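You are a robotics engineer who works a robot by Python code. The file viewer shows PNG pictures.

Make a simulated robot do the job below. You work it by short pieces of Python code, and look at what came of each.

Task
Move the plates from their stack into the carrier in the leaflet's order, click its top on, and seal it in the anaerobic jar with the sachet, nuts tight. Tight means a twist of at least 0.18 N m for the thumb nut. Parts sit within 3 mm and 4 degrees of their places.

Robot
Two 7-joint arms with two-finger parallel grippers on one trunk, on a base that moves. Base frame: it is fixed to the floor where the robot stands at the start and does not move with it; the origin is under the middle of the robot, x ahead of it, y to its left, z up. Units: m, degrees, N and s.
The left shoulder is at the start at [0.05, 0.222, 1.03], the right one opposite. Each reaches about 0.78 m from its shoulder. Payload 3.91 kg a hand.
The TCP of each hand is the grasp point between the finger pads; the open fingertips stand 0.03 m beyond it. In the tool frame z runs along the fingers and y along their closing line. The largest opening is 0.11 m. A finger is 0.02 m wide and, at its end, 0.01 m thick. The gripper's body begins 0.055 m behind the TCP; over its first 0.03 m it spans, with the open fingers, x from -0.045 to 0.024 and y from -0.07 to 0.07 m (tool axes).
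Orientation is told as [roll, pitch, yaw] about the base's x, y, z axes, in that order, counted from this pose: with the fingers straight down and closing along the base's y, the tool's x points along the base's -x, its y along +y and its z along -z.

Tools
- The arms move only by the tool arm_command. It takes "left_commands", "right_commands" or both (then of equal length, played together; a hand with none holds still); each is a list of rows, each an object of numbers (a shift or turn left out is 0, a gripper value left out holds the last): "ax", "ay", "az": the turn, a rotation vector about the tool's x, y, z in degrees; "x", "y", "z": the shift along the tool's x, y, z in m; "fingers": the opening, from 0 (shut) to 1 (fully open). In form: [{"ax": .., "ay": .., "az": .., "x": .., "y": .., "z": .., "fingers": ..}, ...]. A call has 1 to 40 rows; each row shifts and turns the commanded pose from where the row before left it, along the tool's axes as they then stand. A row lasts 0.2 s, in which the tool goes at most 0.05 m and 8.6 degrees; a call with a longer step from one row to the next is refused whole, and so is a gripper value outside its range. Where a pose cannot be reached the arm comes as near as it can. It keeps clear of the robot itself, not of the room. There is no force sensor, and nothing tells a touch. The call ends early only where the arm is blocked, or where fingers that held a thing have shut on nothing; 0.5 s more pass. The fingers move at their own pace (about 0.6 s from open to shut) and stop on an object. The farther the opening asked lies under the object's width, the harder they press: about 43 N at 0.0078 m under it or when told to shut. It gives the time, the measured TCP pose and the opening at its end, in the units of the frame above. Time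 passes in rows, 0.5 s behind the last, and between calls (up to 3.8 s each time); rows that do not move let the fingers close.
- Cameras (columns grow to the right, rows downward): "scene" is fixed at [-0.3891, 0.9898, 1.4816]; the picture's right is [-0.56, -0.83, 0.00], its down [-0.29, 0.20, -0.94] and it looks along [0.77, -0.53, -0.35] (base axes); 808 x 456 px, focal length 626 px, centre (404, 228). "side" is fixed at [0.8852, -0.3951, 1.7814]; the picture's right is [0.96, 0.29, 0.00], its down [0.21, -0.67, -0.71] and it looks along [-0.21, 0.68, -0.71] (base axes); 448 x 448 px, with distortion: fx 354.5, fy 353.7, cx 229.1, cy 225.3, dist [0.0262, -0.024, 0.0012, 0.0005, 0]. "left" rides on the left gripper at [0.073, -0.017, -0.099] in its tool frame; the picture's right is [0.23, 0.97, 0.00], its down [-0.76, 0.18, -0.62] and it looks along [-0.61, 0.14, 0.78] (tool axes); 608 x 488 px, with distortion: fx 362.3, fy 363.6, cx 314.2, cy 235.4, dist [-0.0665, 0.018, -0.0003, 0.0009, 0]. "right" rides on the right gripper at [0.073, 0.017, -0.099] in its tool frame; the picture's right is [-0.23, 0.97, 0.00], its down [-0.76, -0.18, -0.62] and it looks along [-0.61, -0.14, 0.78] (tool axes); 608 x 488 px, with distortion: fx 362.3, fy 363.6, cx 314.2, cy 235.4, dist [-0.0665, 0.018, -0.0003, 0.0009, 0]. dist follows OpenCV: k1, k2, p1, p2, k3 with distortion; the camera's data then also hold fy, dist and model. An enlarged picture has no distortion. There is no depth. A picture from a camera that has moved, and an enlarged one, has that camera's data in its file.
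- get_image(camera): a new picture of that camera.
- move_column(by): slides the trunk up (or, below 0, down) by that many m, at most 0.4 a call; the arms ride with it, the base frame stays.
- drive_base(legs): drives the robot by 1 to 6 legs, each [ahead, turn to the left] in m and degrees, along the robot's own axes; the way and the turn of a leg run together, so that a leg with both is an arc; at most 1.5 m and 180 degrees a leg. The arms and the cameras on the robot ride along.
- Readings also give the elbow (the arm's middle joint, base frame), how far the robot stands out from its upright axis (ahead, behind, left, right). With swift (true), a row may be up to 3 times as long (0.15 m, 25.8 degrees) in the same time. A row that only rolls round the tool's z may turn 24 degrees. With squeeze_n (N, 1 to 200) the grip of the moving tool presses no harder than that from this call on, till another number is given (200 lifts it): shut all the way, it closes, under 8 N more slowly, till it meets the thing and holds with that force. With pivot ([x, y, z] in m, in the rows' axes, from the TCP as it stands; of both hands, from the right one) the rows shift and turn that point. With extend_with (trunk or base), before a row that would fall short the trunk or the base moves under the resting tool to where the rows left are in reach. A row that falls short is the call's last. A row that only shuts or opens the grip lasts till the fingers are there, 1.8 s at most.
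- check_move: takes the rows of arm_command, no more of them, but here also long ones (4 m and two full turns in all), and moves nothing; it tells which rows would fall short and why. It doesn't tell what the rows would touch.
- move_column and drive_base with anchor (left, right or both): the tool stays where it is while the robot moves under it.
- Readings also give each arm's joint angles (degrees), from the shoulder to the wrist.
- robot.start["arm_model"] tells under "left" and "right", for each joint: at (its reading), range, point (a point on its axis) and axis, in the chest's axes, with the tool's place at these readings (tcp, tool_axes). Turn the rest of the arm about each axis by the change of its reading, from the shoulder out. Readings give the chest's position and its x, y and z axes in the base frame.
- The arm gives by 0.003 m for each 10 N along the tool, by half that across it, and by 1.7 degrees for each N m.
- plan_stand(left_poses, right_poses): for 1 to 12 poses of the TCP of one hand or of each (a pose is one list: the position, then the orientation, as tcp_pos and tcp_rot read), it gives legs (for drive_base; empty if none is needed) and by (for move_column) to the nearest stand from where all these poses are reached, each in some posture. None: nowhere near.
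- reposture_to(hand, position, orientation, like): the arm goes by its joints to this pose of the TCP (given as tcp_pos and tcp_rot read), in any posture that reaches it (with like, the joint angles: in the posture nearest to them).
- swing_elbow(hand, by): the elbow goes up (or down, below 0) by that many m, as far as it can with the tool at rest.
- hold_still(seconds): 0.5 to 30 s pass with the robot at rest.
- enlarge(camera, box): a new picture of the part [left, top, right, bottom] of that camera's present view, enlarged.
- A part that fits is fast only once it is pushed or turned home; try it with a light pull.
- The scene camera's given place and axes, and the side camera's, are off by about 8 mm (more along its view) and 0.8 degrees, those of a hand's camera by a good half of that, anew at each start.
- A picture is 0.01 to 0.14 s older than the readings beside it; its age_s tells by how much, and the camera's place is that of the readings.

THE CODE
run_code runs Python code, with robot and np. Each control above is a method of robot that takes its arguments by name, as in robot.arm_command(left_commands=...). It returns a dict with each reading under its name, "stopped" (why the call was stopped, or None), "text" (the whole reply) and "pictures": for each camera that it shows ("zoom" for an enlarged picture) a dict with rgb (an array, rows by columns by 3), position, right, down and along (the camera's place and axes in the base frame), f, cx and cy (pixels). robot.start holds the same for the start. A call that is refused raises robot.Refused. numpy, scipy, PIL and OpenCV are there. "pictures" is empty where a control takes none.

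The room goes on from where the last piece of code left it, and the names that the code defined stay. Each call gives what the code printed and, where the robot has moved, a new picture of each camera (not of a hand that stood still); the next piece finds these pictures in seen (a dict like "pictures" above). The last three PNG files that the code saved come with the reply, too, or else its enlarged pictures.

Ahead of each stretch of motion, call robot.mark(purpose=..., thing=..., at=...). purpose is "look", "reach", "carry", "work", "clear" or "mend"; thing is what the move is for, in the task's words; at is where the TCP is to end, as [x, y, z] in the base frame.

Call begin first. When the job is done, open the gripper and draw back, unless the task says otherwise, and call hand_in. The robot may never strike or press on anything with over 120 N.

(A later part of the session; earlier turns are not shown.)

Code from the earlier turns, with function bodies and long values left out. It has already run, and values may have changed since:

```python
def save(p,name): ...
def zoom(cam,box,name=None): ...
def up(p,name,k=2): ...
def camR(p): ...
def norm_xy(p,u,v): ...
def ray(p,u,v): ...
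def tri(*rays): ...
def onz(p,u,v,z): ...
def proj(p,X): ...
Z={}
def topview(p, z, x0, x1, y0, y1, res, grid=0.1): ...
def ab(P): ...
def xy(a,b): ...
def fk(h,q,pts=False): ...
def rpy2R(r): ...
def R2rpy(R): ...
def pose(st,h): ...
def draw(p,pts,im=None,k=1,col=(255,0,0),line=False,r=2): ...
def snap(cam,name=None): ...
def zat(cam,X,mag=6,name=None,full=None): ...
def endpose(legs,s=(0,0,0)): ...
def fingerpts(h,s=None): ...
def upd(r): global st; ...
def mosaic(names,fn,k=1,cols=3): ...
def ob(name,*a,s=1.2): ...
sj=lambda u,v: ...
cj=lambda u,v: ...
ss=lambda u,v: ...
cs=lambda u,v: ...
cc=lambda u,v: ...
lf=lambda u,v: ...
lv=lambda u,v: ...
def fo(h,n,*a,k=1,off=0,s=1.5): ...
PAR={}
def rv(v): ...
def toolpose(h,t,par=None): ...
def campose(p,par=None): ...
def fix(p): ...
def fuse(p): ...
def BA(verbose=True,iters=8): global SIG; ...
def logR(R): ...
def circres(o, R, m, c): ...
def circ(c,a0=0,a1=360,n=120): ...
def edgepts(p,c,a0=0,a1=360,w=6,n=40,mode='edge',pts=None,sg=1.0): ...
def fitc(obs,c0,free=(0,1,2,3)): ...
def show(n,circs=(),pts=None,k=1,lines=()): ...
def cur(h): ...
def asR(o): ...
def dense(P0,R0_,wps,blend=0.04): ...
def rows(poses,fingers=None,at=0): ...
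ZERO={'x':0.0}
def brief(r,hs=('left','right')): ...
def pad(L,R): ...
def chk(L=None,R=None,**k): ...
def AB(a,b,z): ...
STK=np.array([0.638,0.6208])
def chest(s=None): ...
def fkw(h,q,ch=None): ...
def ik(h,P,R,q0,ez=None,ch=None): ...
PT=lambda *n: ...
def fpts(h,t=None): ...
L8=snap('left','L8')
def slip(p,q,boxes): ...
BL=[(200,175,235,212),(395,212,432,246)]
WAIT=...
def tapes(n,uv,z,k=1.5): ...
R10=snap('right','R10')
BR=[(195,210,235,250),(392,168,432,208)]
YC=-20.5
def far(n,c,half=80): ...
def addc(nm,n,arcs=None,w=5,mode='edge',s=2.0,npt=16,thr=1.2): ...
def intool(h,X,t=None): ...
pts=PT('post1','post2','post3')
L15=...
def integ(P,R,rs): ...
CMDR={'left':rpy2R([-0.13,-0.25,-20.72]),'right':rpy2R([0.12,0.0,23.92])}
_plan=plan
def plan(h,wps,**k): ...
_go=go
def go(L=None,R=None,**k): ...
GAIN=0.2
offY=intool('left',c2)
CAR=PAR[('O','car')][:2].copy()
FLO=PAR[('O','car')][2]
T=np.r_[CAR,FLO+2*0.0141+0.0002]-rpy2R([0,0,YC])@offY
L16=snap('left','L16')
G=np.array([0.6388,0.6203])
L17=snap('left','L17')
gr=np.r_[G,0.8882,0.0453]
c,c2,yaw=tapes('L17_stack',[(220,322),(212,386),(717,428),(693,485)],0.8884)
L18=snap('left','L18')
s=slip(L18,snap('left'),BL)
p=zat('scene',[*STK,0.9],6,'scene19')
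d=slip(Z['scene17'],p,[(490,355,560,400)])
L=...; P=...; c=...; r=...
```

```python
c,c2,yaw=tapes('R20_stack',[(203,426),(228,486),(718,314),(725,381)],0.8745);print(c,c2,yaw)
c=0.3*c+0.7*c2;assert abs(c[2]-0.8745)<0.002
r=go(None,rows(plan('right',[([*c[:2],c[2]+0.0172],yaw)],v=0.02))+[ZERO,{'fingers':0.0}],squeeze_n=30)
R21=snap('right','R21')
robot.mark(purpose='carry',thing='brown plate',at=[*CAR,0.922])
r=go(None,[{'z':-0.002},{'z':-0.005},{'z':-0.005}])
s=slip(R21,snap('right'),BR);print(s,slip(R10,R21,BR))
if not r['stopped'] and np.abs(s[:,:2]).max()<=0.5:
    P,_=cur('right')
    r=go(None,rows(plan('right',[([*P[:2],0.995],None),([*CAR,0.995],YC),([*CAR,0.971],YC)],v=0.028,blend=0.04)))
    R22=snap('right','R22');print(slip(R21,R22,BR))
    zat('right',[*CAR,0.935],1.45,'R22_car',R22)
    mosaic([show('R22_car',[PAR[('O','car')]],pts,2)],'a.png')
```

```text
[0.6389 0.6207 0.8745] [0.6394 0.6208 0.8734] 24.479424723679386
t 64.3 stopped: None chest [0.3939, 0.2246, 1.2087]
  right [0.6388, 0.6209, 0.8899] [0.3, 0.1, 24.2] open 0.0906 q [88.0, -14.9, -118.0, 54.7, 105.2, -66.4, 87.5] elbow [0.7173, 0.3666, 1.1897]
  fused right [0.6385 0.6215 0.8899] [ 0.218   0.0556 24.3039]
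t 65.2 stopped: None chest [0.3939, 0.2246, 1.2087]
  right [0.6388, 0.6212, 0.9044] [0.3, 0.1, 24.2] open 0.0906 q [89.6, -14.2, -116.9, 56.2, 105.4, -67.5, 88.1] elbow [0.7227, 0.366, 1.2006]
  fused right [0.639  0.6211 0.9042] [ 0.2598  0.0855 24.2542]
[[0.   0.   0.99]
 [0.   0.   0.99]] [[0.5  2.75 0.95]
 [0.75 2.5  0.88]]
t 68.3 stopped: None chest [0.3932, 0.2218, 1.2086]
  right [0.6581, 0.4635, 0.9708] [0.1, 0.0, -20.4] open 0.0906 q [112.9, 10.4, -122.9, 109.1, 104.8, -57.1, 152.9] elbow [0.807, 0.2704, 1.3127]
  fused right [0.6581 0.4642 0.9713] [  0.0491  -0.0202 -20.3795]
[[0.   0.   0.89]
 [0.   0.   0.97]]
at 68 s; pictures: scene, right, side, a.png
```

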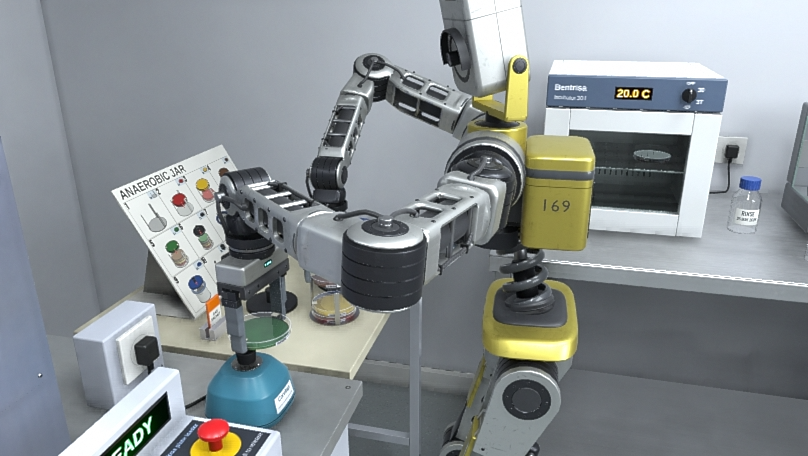

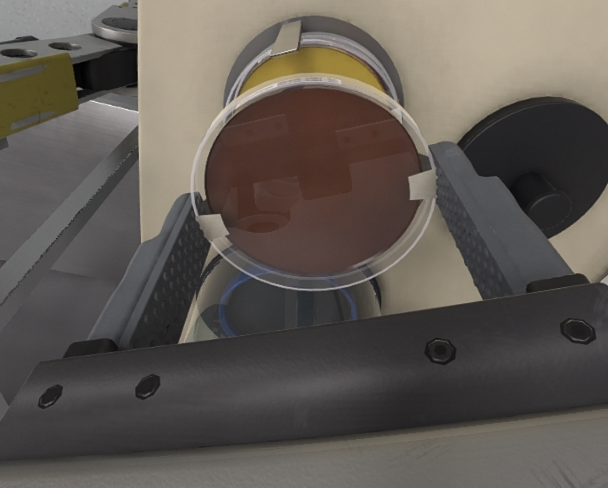

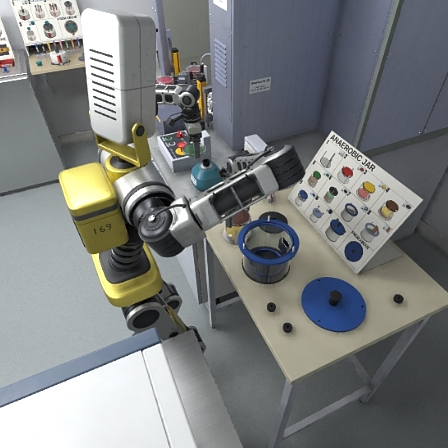

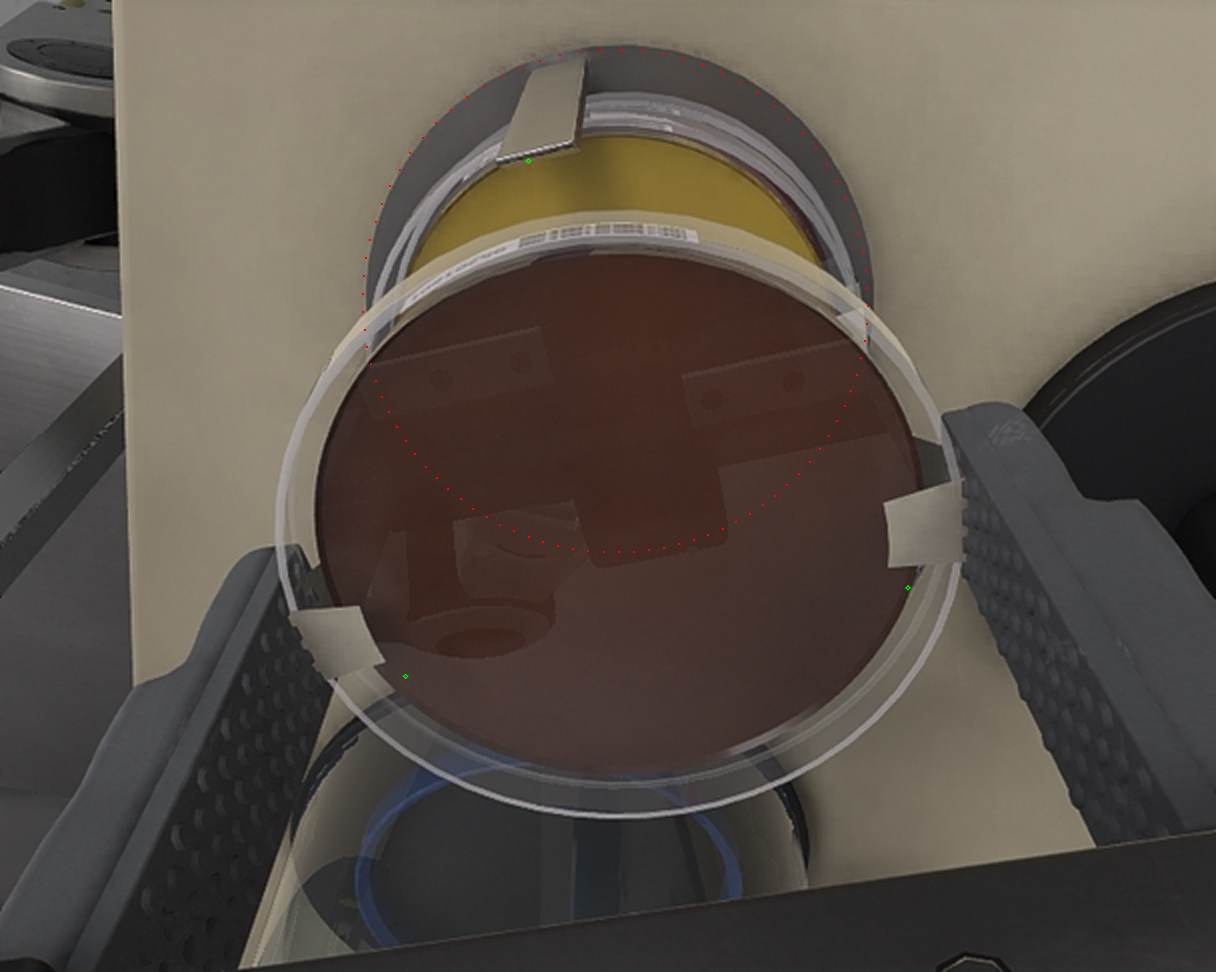

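```python
ob('post1',('R22_car',535/2,151/2),s=1.5);addc('car','R22_car',[(85,145),(172,235)],npt=10)
BA(False);print(PAR[('O','car')],cur('right')[0])
_,c2,yaw=tapes('R22_car',[(359,605),(385,662),(884,502),(889,568)],0.955,k=2);off=intool('right',c2);print(off,c2)
CAR=PAR[('O','car')][:2].copy();FLO=PAR[('O','car')][2]
T=np.r_[CAR,FLO+3*0.0141+0.0001]-rpy2R([0,0,YC])@off;print(T)
r=go(None,rows(plan('right',[([*T[:2],0.967],YC),(T,YC)],v=0.012,blend=0.003)))
R23=snap('right','R23');print(slip(R22,R23,BR))
zat('right',[*CAR,0.9],1.45,'R23_car',R23);zat('scene',[*CAR,0.89],6,'scene23')
mosaic([show('R23_car',[PAR[('O','car')]],pts,1.5),show('scene23',[PAR[('O','car')],np.r_[CAR,FLO+0.0423,0.0453]],pts)],'a.png')
mosaic([show('scene0_top',[PAR[('O','top')],np.r_[PAR[('O','top')][:2],0.9,0.013],np.r_[PAR[('O','top')][:2],0.896,0.013],np.r_[PAR[('O','top')][:2],0.871,0.0105],np.r_[PAR[('O','top')][:2],0.8603,0.0545]],None,2)],'b.png')
```

```text
car R22_car 18 / 18 0.13 [-0.07  1.17]
chi2 181.5 dof 466 bad [(('ho2', 'scene0_sach'), np.float64(3.3))]
[0.6577 0.4637 0.8631 0.0519] [0.6581 0.4633 0.9713]
[ 0.0003 -0.0001  0.0163] [0.6578 0.4633 0.9551]
[0.658  0.4637 0.9217]
t 70.0 stopped: None chest [0.3932, 0.2217, 1.2086]
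  right [0.6574, 0.4631, 0.9208] [0.1, -0.1, -20.3] open 0.0906 q [106.9, 7.9, -126.9, 106.6, 98.5, -53.0, 155.5] elbow [0.8069, 0.2848, 1.283]
  fused right [0.6577 0.4639 0.9214] [  0.0893  -0.0662 -20.3329]
[[0.   0.   0.97]
 [0.   0.   0.98]]
at 70 s; pictures: scene, right, side, a.png, b.png
```

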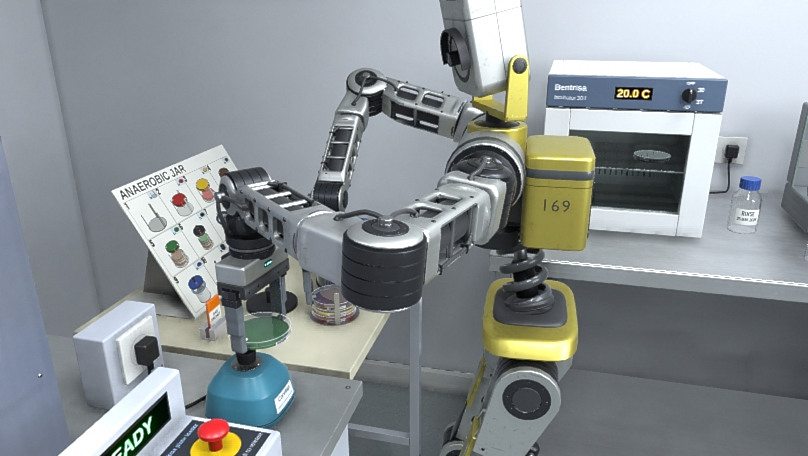

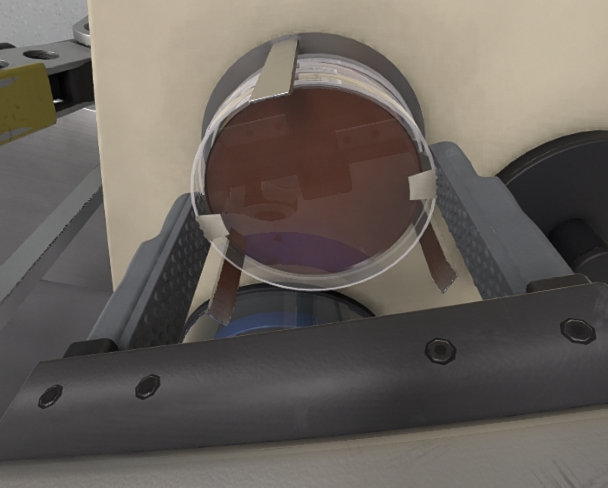

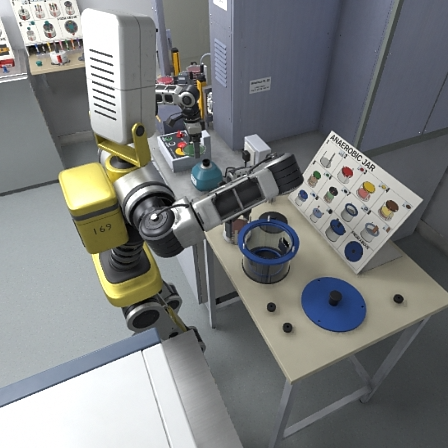

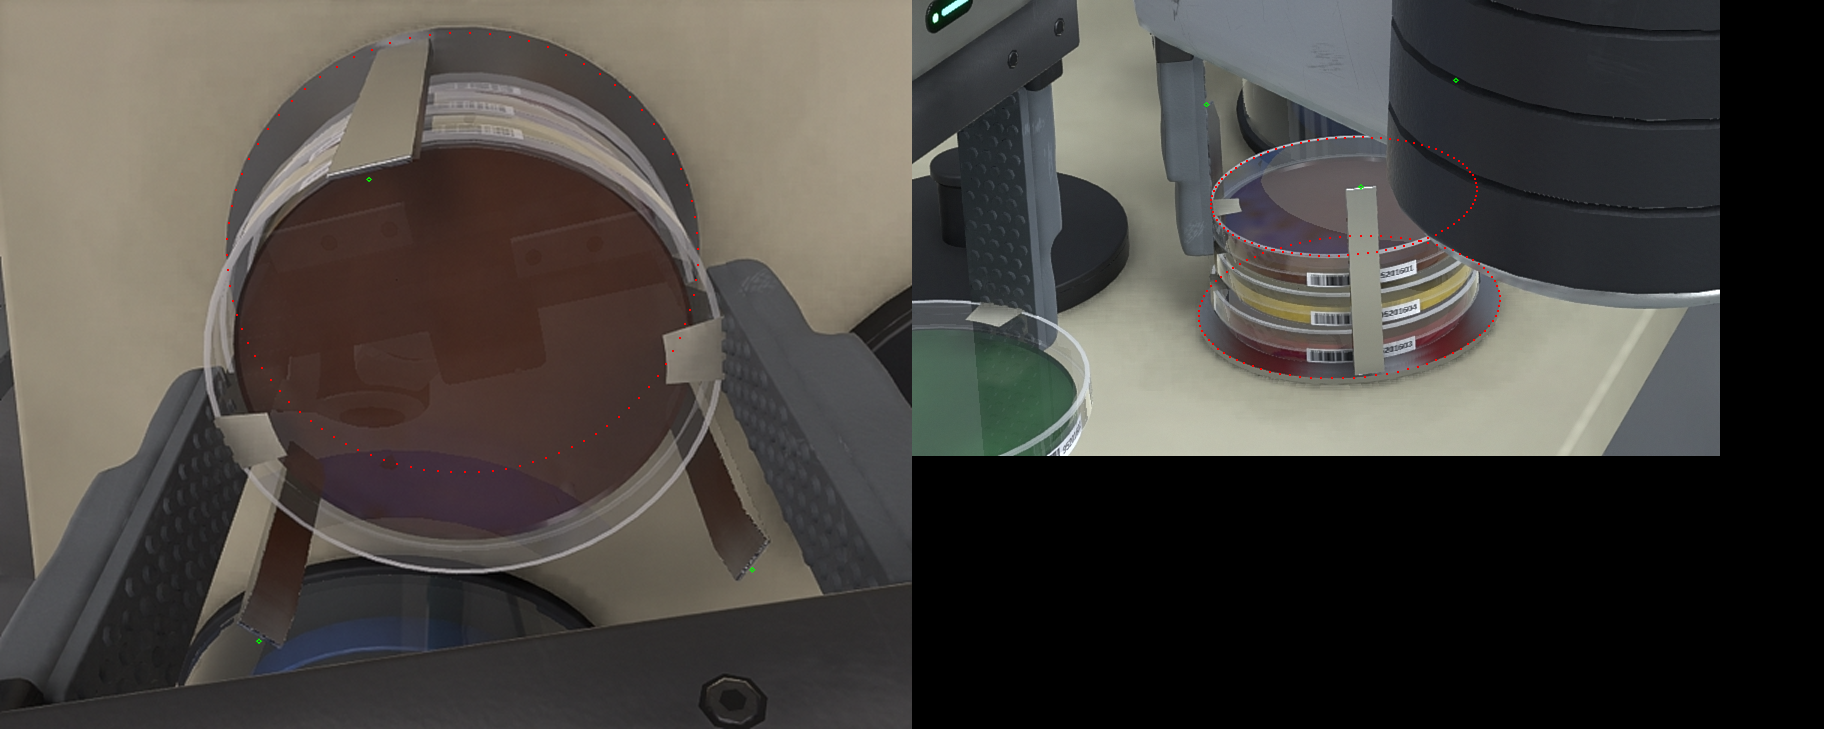

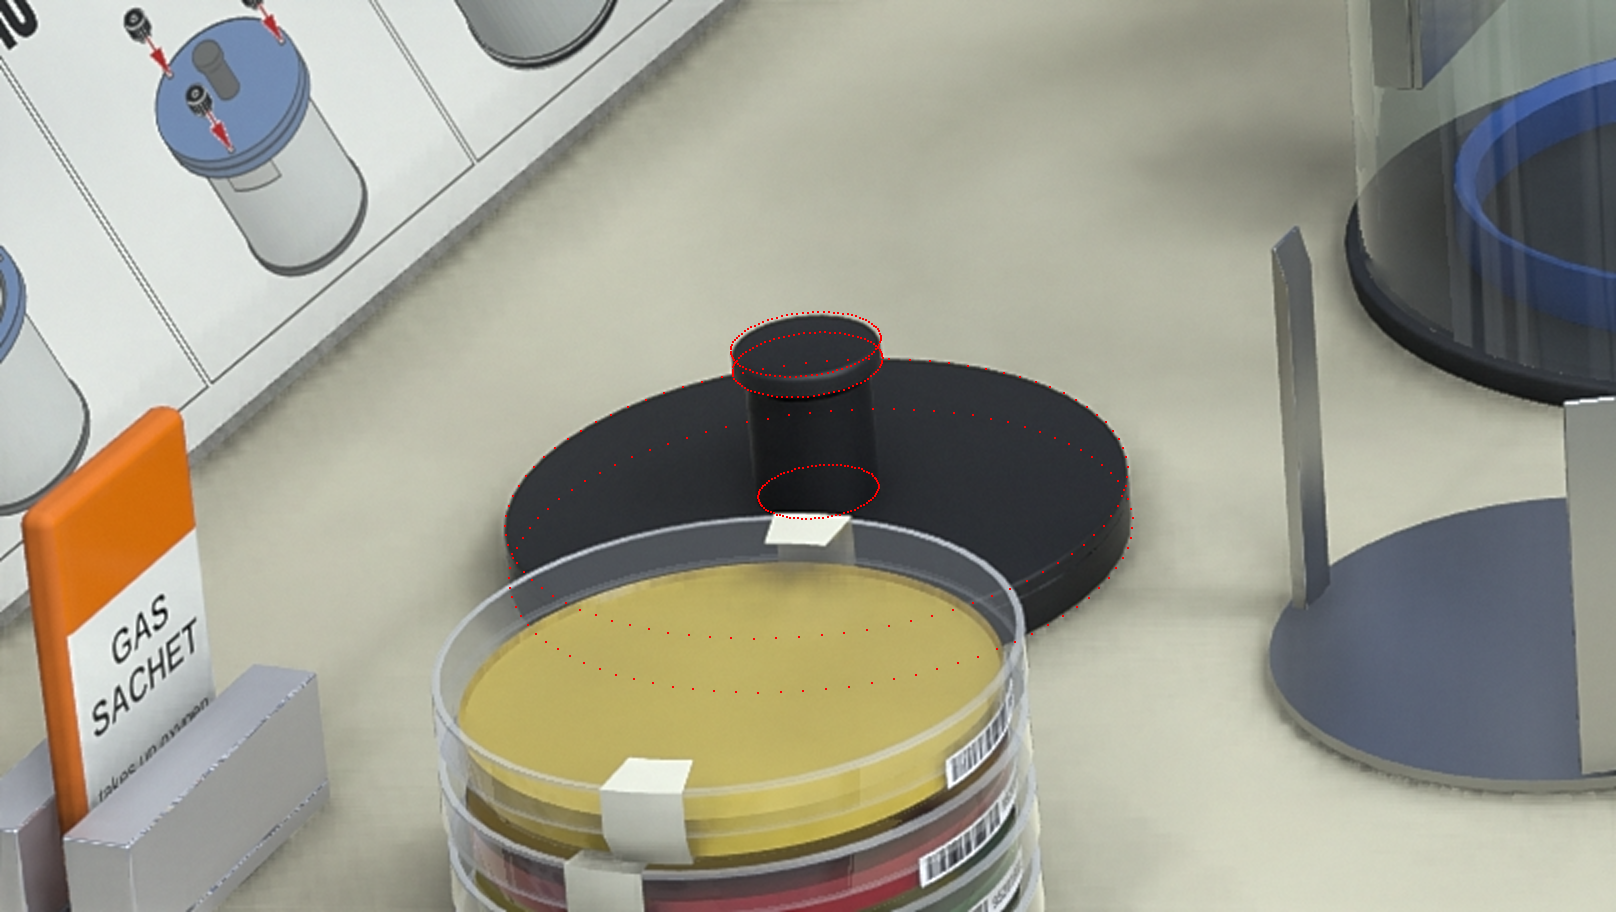

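```python
P,_=cur('right');TOP=PAR[('O','top')][:2].copy();print(PAR[('O','top')])
robot.mark(purpose='reach',thing='carrier top',at=[*TOP,0.901])
R=[{'z':0.0002},{'fingers':0.96}]+rows(plan('right',[([*P[:2],1.0],None),([*TOP,1.0],YC),([*TOP,0.942],YC)],v=0.03,blend=0.03,ramp=2.5),fingers=0.45,at=5)
r=go(None,R)
R24=snap('right','R24');zat('right',[*TOP,0.88],2.0,'R24_top',R24);zat('side',[*TOP,0.9],6,'side24')
tp=PAR[('O','top')];kn=np.r_[TOP,0.899,0.013]
mosaic([show('R24_top',[tp,kn],None,1.5),show('side24',[tp,kn],fpts('right'),2)],'a.png')
```

```text
[0.7669 0.556  0.8706 0.0543]
t 73.3 stopped: None chest [0.3932, 0.2218, 1.2089]
  right [0.7673, 0.5556, 0.9401] [-0.2, -0.3, -20.3] open 0.0498 q [99.9, 6.5, -122.2, 72.1, 110.6, -64.7, 123.2] elbow [0.8057, 0.2968, 1.2461]
  fused right [0.7673 0.5562 0.9402] [ -0.232   -0.2396 -20.2893]
at 73 s; pictures: scene, right, side, a.png
```

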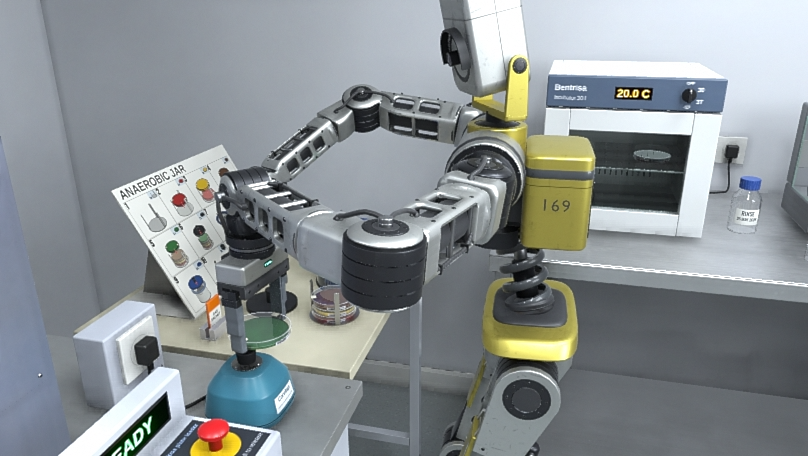

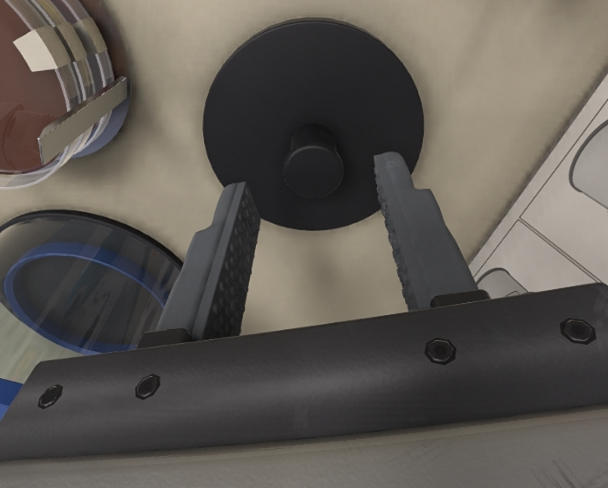

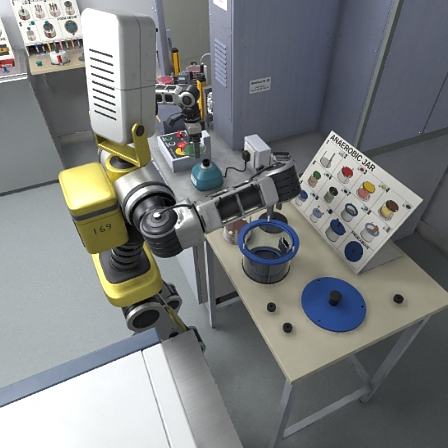

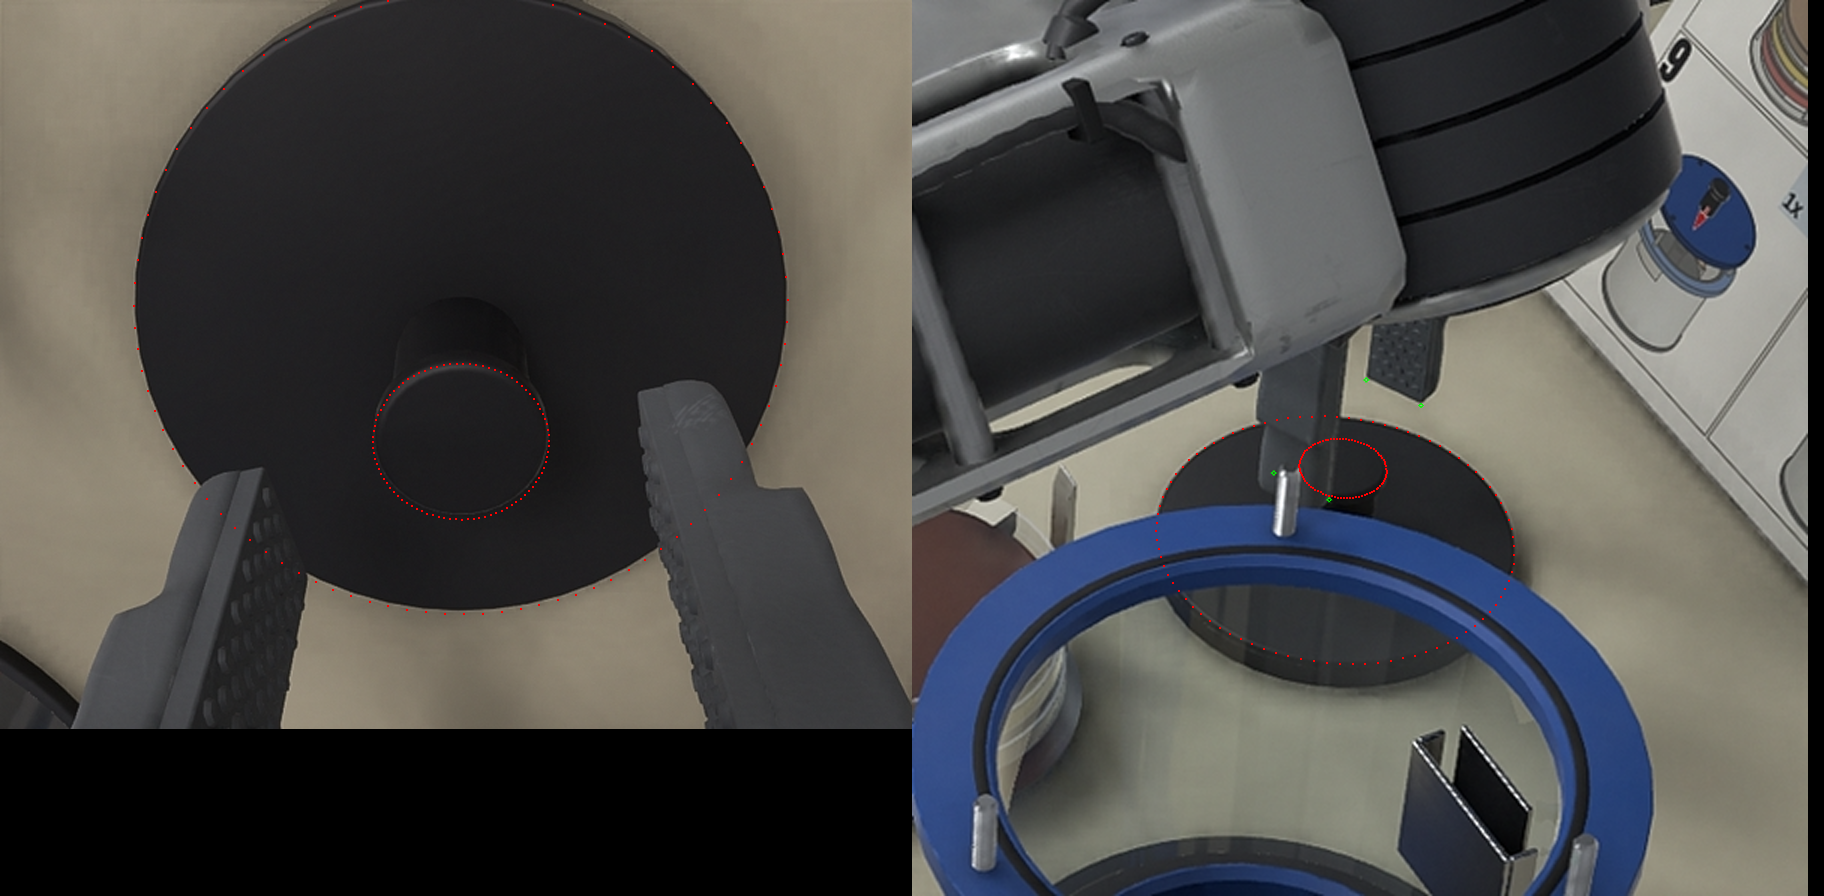

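```python
addc('top','R24_top',[(-130,-85),(-45,5),(50,100)],npt=8,w=6)
fo('right','side24',(1,1,1367,377),(-1,1,1423,402),k=2,off=912)
fo('right','R24_top',(1,-1,263,467),(-1,-1,307,574),(1,1,638,392),k=1.5,s=2)
BA(False);tp=PAR[('O','top')].copy();print(tp,cur('right')[0],PAR['fing'])
r=go(None,rows(plan('right',[([*tp[:2],tp[2]+PAR['fing'][2]+0.0015],YC)],v=0.02))+[ZERO,{'fingers':0.0}],squeeze_n=200)
R25=snap('right','R25');Z['R25_top']=zat('right',[*TOP,0.872],1.7,None,R25)
RW=AB(0.90,-0.30,1.08);P,_=cur('right')
if 0.02<r['right_opening']<0.028:
    R=rows(plan('right',[([*P[:2],1.08],None),(RW,None)],v=0.035,blend=0.05,ramp=3))
    d=slip(L8,L18,BL);print(d)
    L=[ZERO]*5+rows(plan('left',[([*CAR,1.035],YC),([*CAR,0.971],YC)],v=0.03,blend=0.05,ramp=3));print(len(R),len(L))
    c=chk(L,R)
    if 'short' not in c['text']:
        robot.mark(purpose='carry',thing='green plate',at=[*CAR,0.936])
        r=go(L,R)
        L26=snap('left','L26');print(slip(L18,L26,BL))
        zat('left',[*CAR,0.935],1.45,'L26_car',L26)
        mosaic([show('L26_car',[PAR[('O','car')]],pts,2)],'a.png')
```

```text
top R24_top 16 / 24 0.47 [-0.97  0.29]
chi2 191.4 dof 498 bad [(('ho2', 'scene0_sach'), np.float64(3.3))]
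[0.7669 0.5561 0.8702 0.0543] [0.7676 0.5561 0.9407] [0.0096 0.0009 0.0291]
t 74.9 stopped: None chest [0.3931, 0.2218, 1.2089]
  right [0.7659, 0.557, 0.9015] [-0.1, 0.0, -20.6] open 0.0241 q [94.9, 5.3, -123.2, 69.4, 107.9, -61.7, 123.5] elbow [0.806, 0.3037, 1.2238]
  fused right [0.7657 0.5574 0.9015] [ -0.1463   0.0091 -20.6332]
[[ 0.5  -4.5   0.72]
 [ 0.25 -2.75  0.81]]
14 22
every row is in reach
t 79.7 stopped: None chest [0.394, 0.2224, 1.2046]
  left [0.6562, 0.466, 0.9695] [-0.2, 0.0, -20.7] open 0.0908 q [90.2, 13.4, -98.7, 104.4, 88.1, -81.5, 25.6] elbow [0.4465, 0.658, 1.2014]
  right [0.8734, 0.3729, 1.0801] [-0.1, 0.0, -20.6] open 0.0241 q [124.0, 46.3, -122.9, 101.7, 111.3, -79.3, 112.2] elbow [0.8632, 0.0874, 1.3197]
  fused left [0.6565 0.466  0.9701] [ -0.1696  -0.034  -20.7105]
  fused right [0.8727 0.3728 1.0797] [ -0.0668   0.0184 -20.6198]
[[0.25 0.   0.93]
 [0.   0.   0.97]]
at 80 s; pictures: scene, right, left, side, a.png
```

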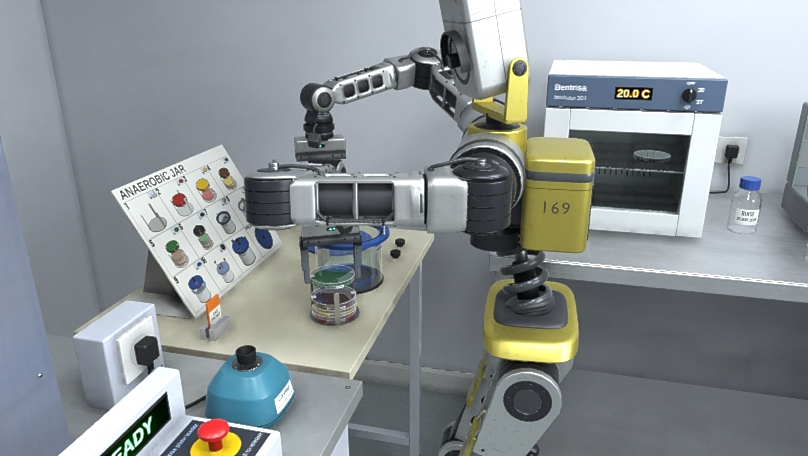

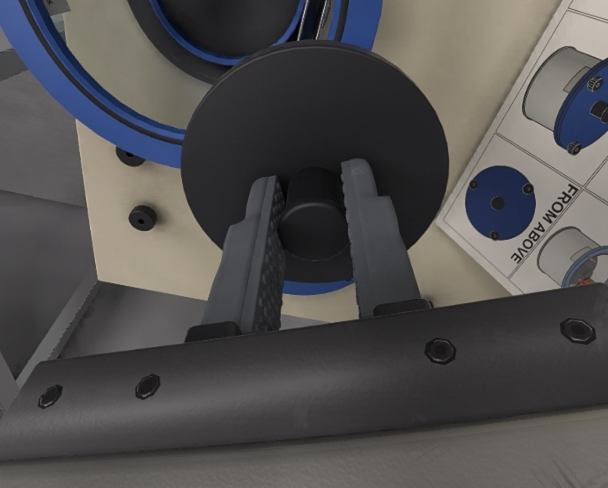

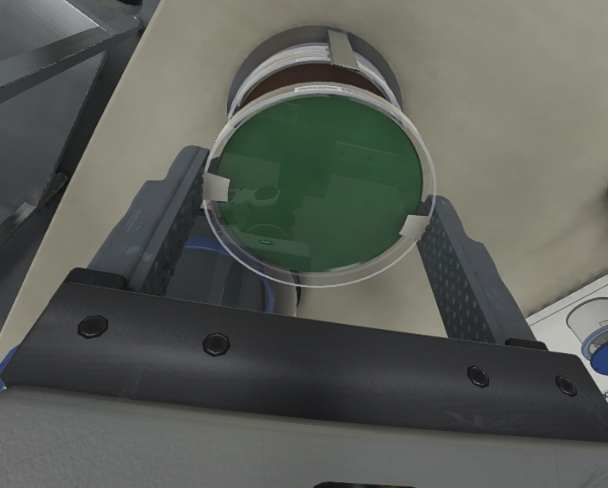

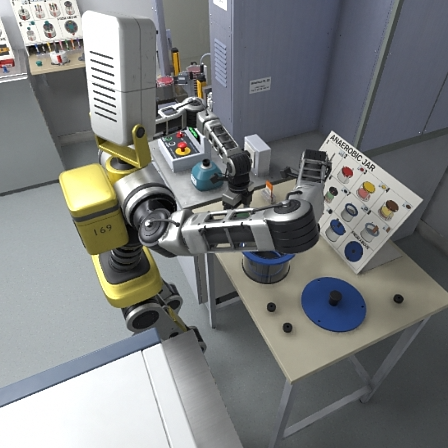

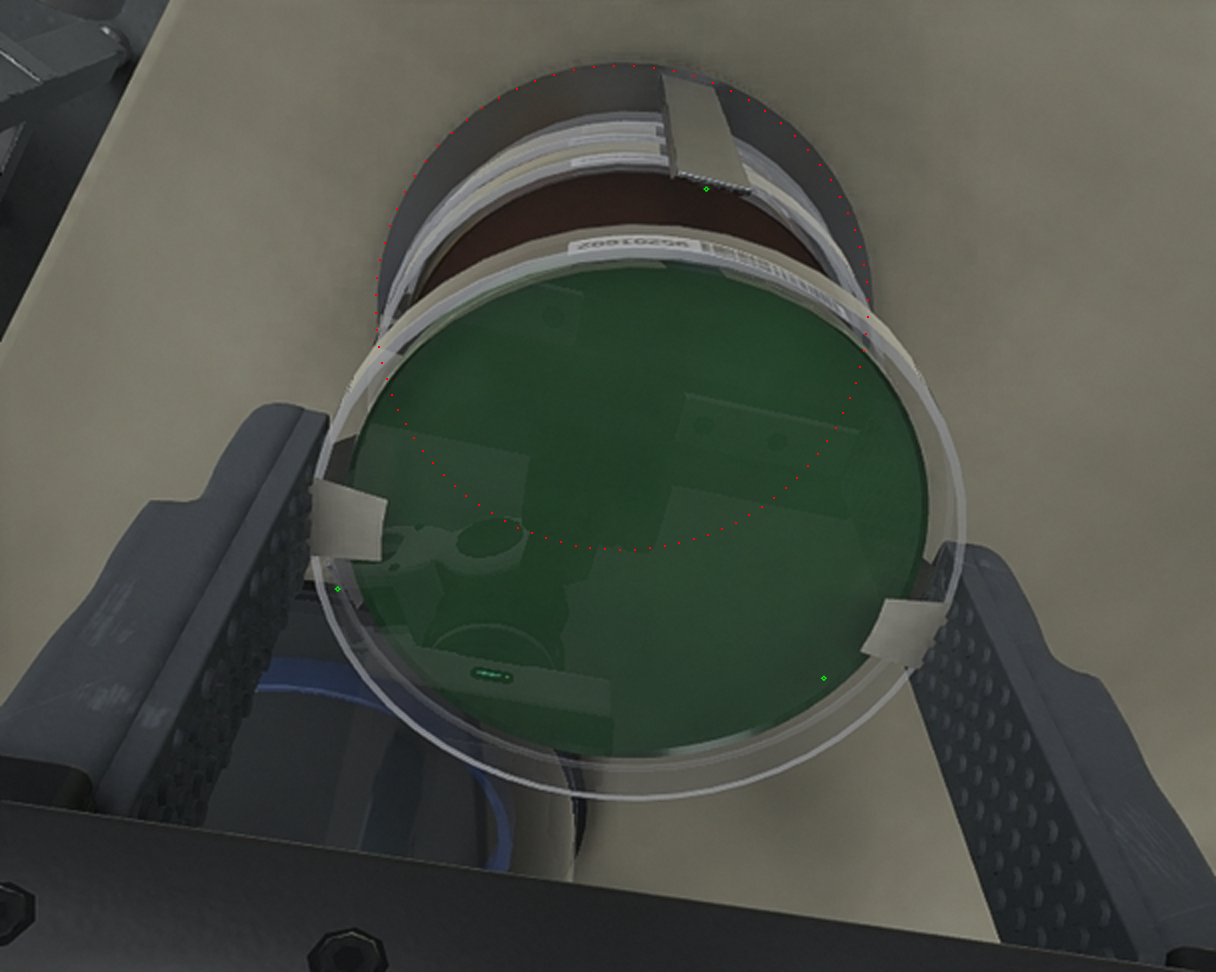

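```python
ob('post1',('L26_car',712/2,182/2),s=1.5);addc('car','L26_car',[(85,145),(172,235)],npt=10)
ob('sl1',('R2_sach',222,326),('L4_sach',270/1.5,460/1.5),cs(439,624),ss(770,331),s=1.5)
ob('sl2',('R2_sach',396,304),('L4_sach',624/1.5,551/1.5),cs(375,676),ss(711,262),('L3_sach',388,325),s=1.5)
BA(False);print(PAR[('O','car')],cur('left')[0]);print([ab(x) for x in PT('sl1','sl2','ho1','ho2','pk1','pk2','pk3','pk4')])
_,c2,yaw=tapes('L26_car',[(387,500),(382,561),(886,598),(862,650)],0.955,k=2);off=intool('left',c2);print(off,c2)
CAR=PAR[('O','car')][:2].copy();FLO=PAR[('O','car')][2]
T=np.r_[CAR,FLO+4*0.0141+0.0001]-rpy2R([0,0,YC])@off;print(T)
r=go(rows(plan('left',[([*T[:2],0.9665],YC),(T,YC)],v=0.01,blend=0.002)))
L27=snap('left','L27');print(slip(L26,L27,BL))
zat('left',[*CAR,0.915],1.45,'L27_car',L27);zat('scene',[*CAR,0.89],6,'scene27')
mosaic([show('L27_car',[PAR[('O','car')]],pts,1.5),show('scene27',[PAR[('O','car')],np.r_[CAR,FLO+0.0564,0.0453]],pts)],'a.png')
def box(a0,a1,b0,b1,z0,z1):
    c=[[AB(a,b,z) for a,b in((a0,b0),(a0,b1),(a1,b1),(a1,b0),(a0,b0))] for z in(z0,z1)]
    return c+[[c[0][i],c[1][i]] for i in range(4)]
m=ab(PT('sl1','sl2').mean(0));bx=box(m[0],m[0]+0.006,m[1]-0.02,m[1]+0.02,0.864,0.938)
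mosaic([show(n,lines=bx,k=k) for n,k in(('R2_sach',1.3),('L3_sach',1.3),('scene0_sach',1.3),('side0_sach',1.5))],'b.png',cols=2)
```

```text
car L26_car 18 / 19 0.17 [-0.48  0.76]
chi2 225.1 dof 536 bad [(('ho2', 'scene0_sach'), np.float64(3.5)), (('sl1', 'side0_stack'), np.float64(3.3)), (('sl2', 'side0_stack'), np.float64(2.9))]
[0.6577 0.4638 0.8627 0.0519] [0.6569 0.4655 0.9701]
[array([0.9957, 0.0186, 0.9141]), array([0.9954, 0.0582, 0.9146]), array([0.9828, 0.0088, 0.884 ]), array([0.9825, 0.068 , 0.8838]), array([ 0.8816, -0.28  ,  0.9396]), array([ 0.8818, -0.2324,  0.939 ]), array([ 0.8912, -0.2729,  0.9478]), array([ 0.8913, -0.2397,  0.9474])]
[0.0001 0.0002 0.0171] [0.6568 0.4657 0.953 ]
[0.6577 0.4636 0.9363]
t 81.3 stopped: None chest [0.394, 0.2224, 1.2046]
  left [0.6595, 0.462, 0.936] [-0.2, 0.0, -20.7] open 0.0908 q [86.6, 12.1, -101.3, 102.7, 84.2, -78.9, 25.9] elbow [0.4493, 0.6497, 1.1828]
  fused left [0.659  0.4616 0.9365] [ -0.2377   0.0268 -20.6582]
[[0.   0.   0.92]
 [0.   0.   0.94]]
at 81 s; pictures: scene, left, side, a.png
```

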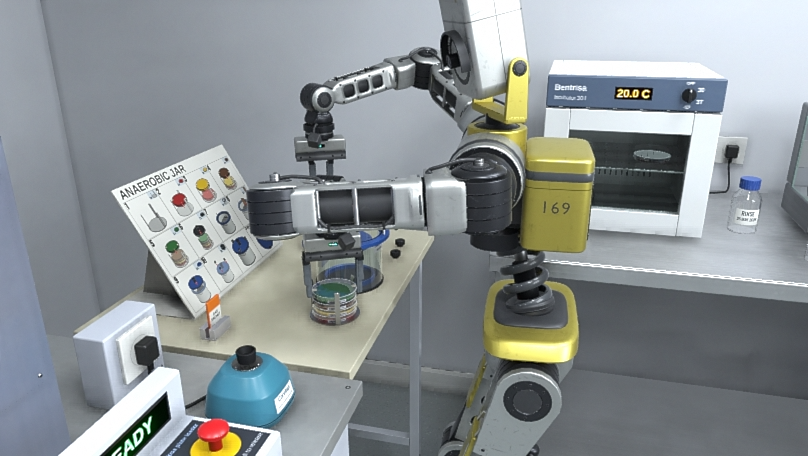

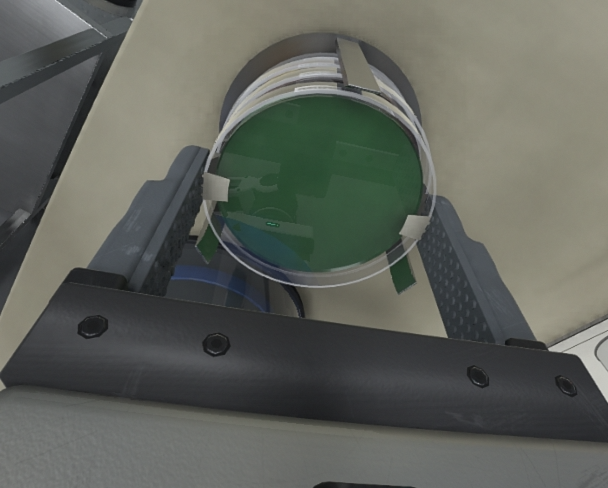

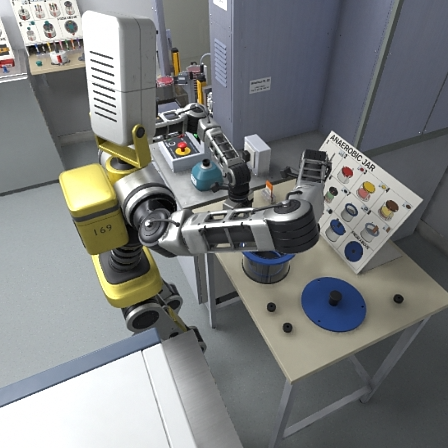

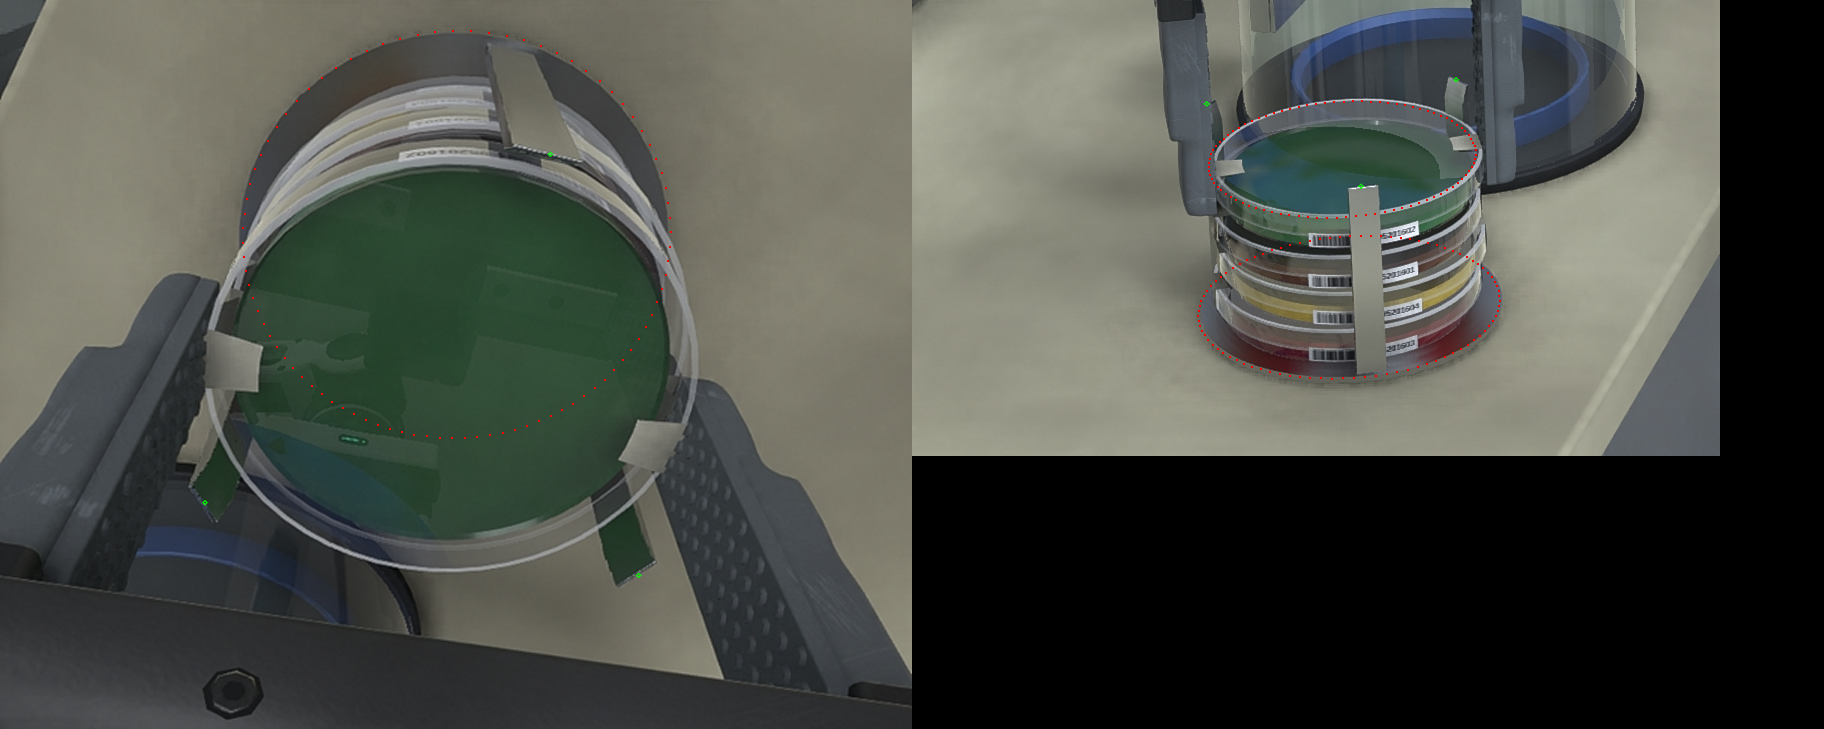

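```python
mosaic([show(n,lines=bx,k=k) for n,k in(('R2_sach',1),('L3_sach',1),('scene0_sach',1),('side0_sach',1))],'b.png',cols=2)
pk=box(0.8832,0.8905,-0.2785,-0.234,0.8995,0.9395)
J=PAR[('O','oring')];print(J,ab(J[:3]))
mosaic([show(n,[np.r_[J[:2],0.9815,0.0725],np.r_[J[:2],0.972,0.070],np.r_[J[:2],0.9815,0.094]],lines=pk,k=k) for n,k in(('R2_pocket',1.3),('R15_pocket',1.3),('scene0_jar',1.3),('side0_jar',1.5))],'c.png',cols=2)
```

```text
[0.7853 0.3564 0.9815 0.076 ] [ 0.8235 -0.2563  0.9815]
at 81 s; pictures: b.png
```

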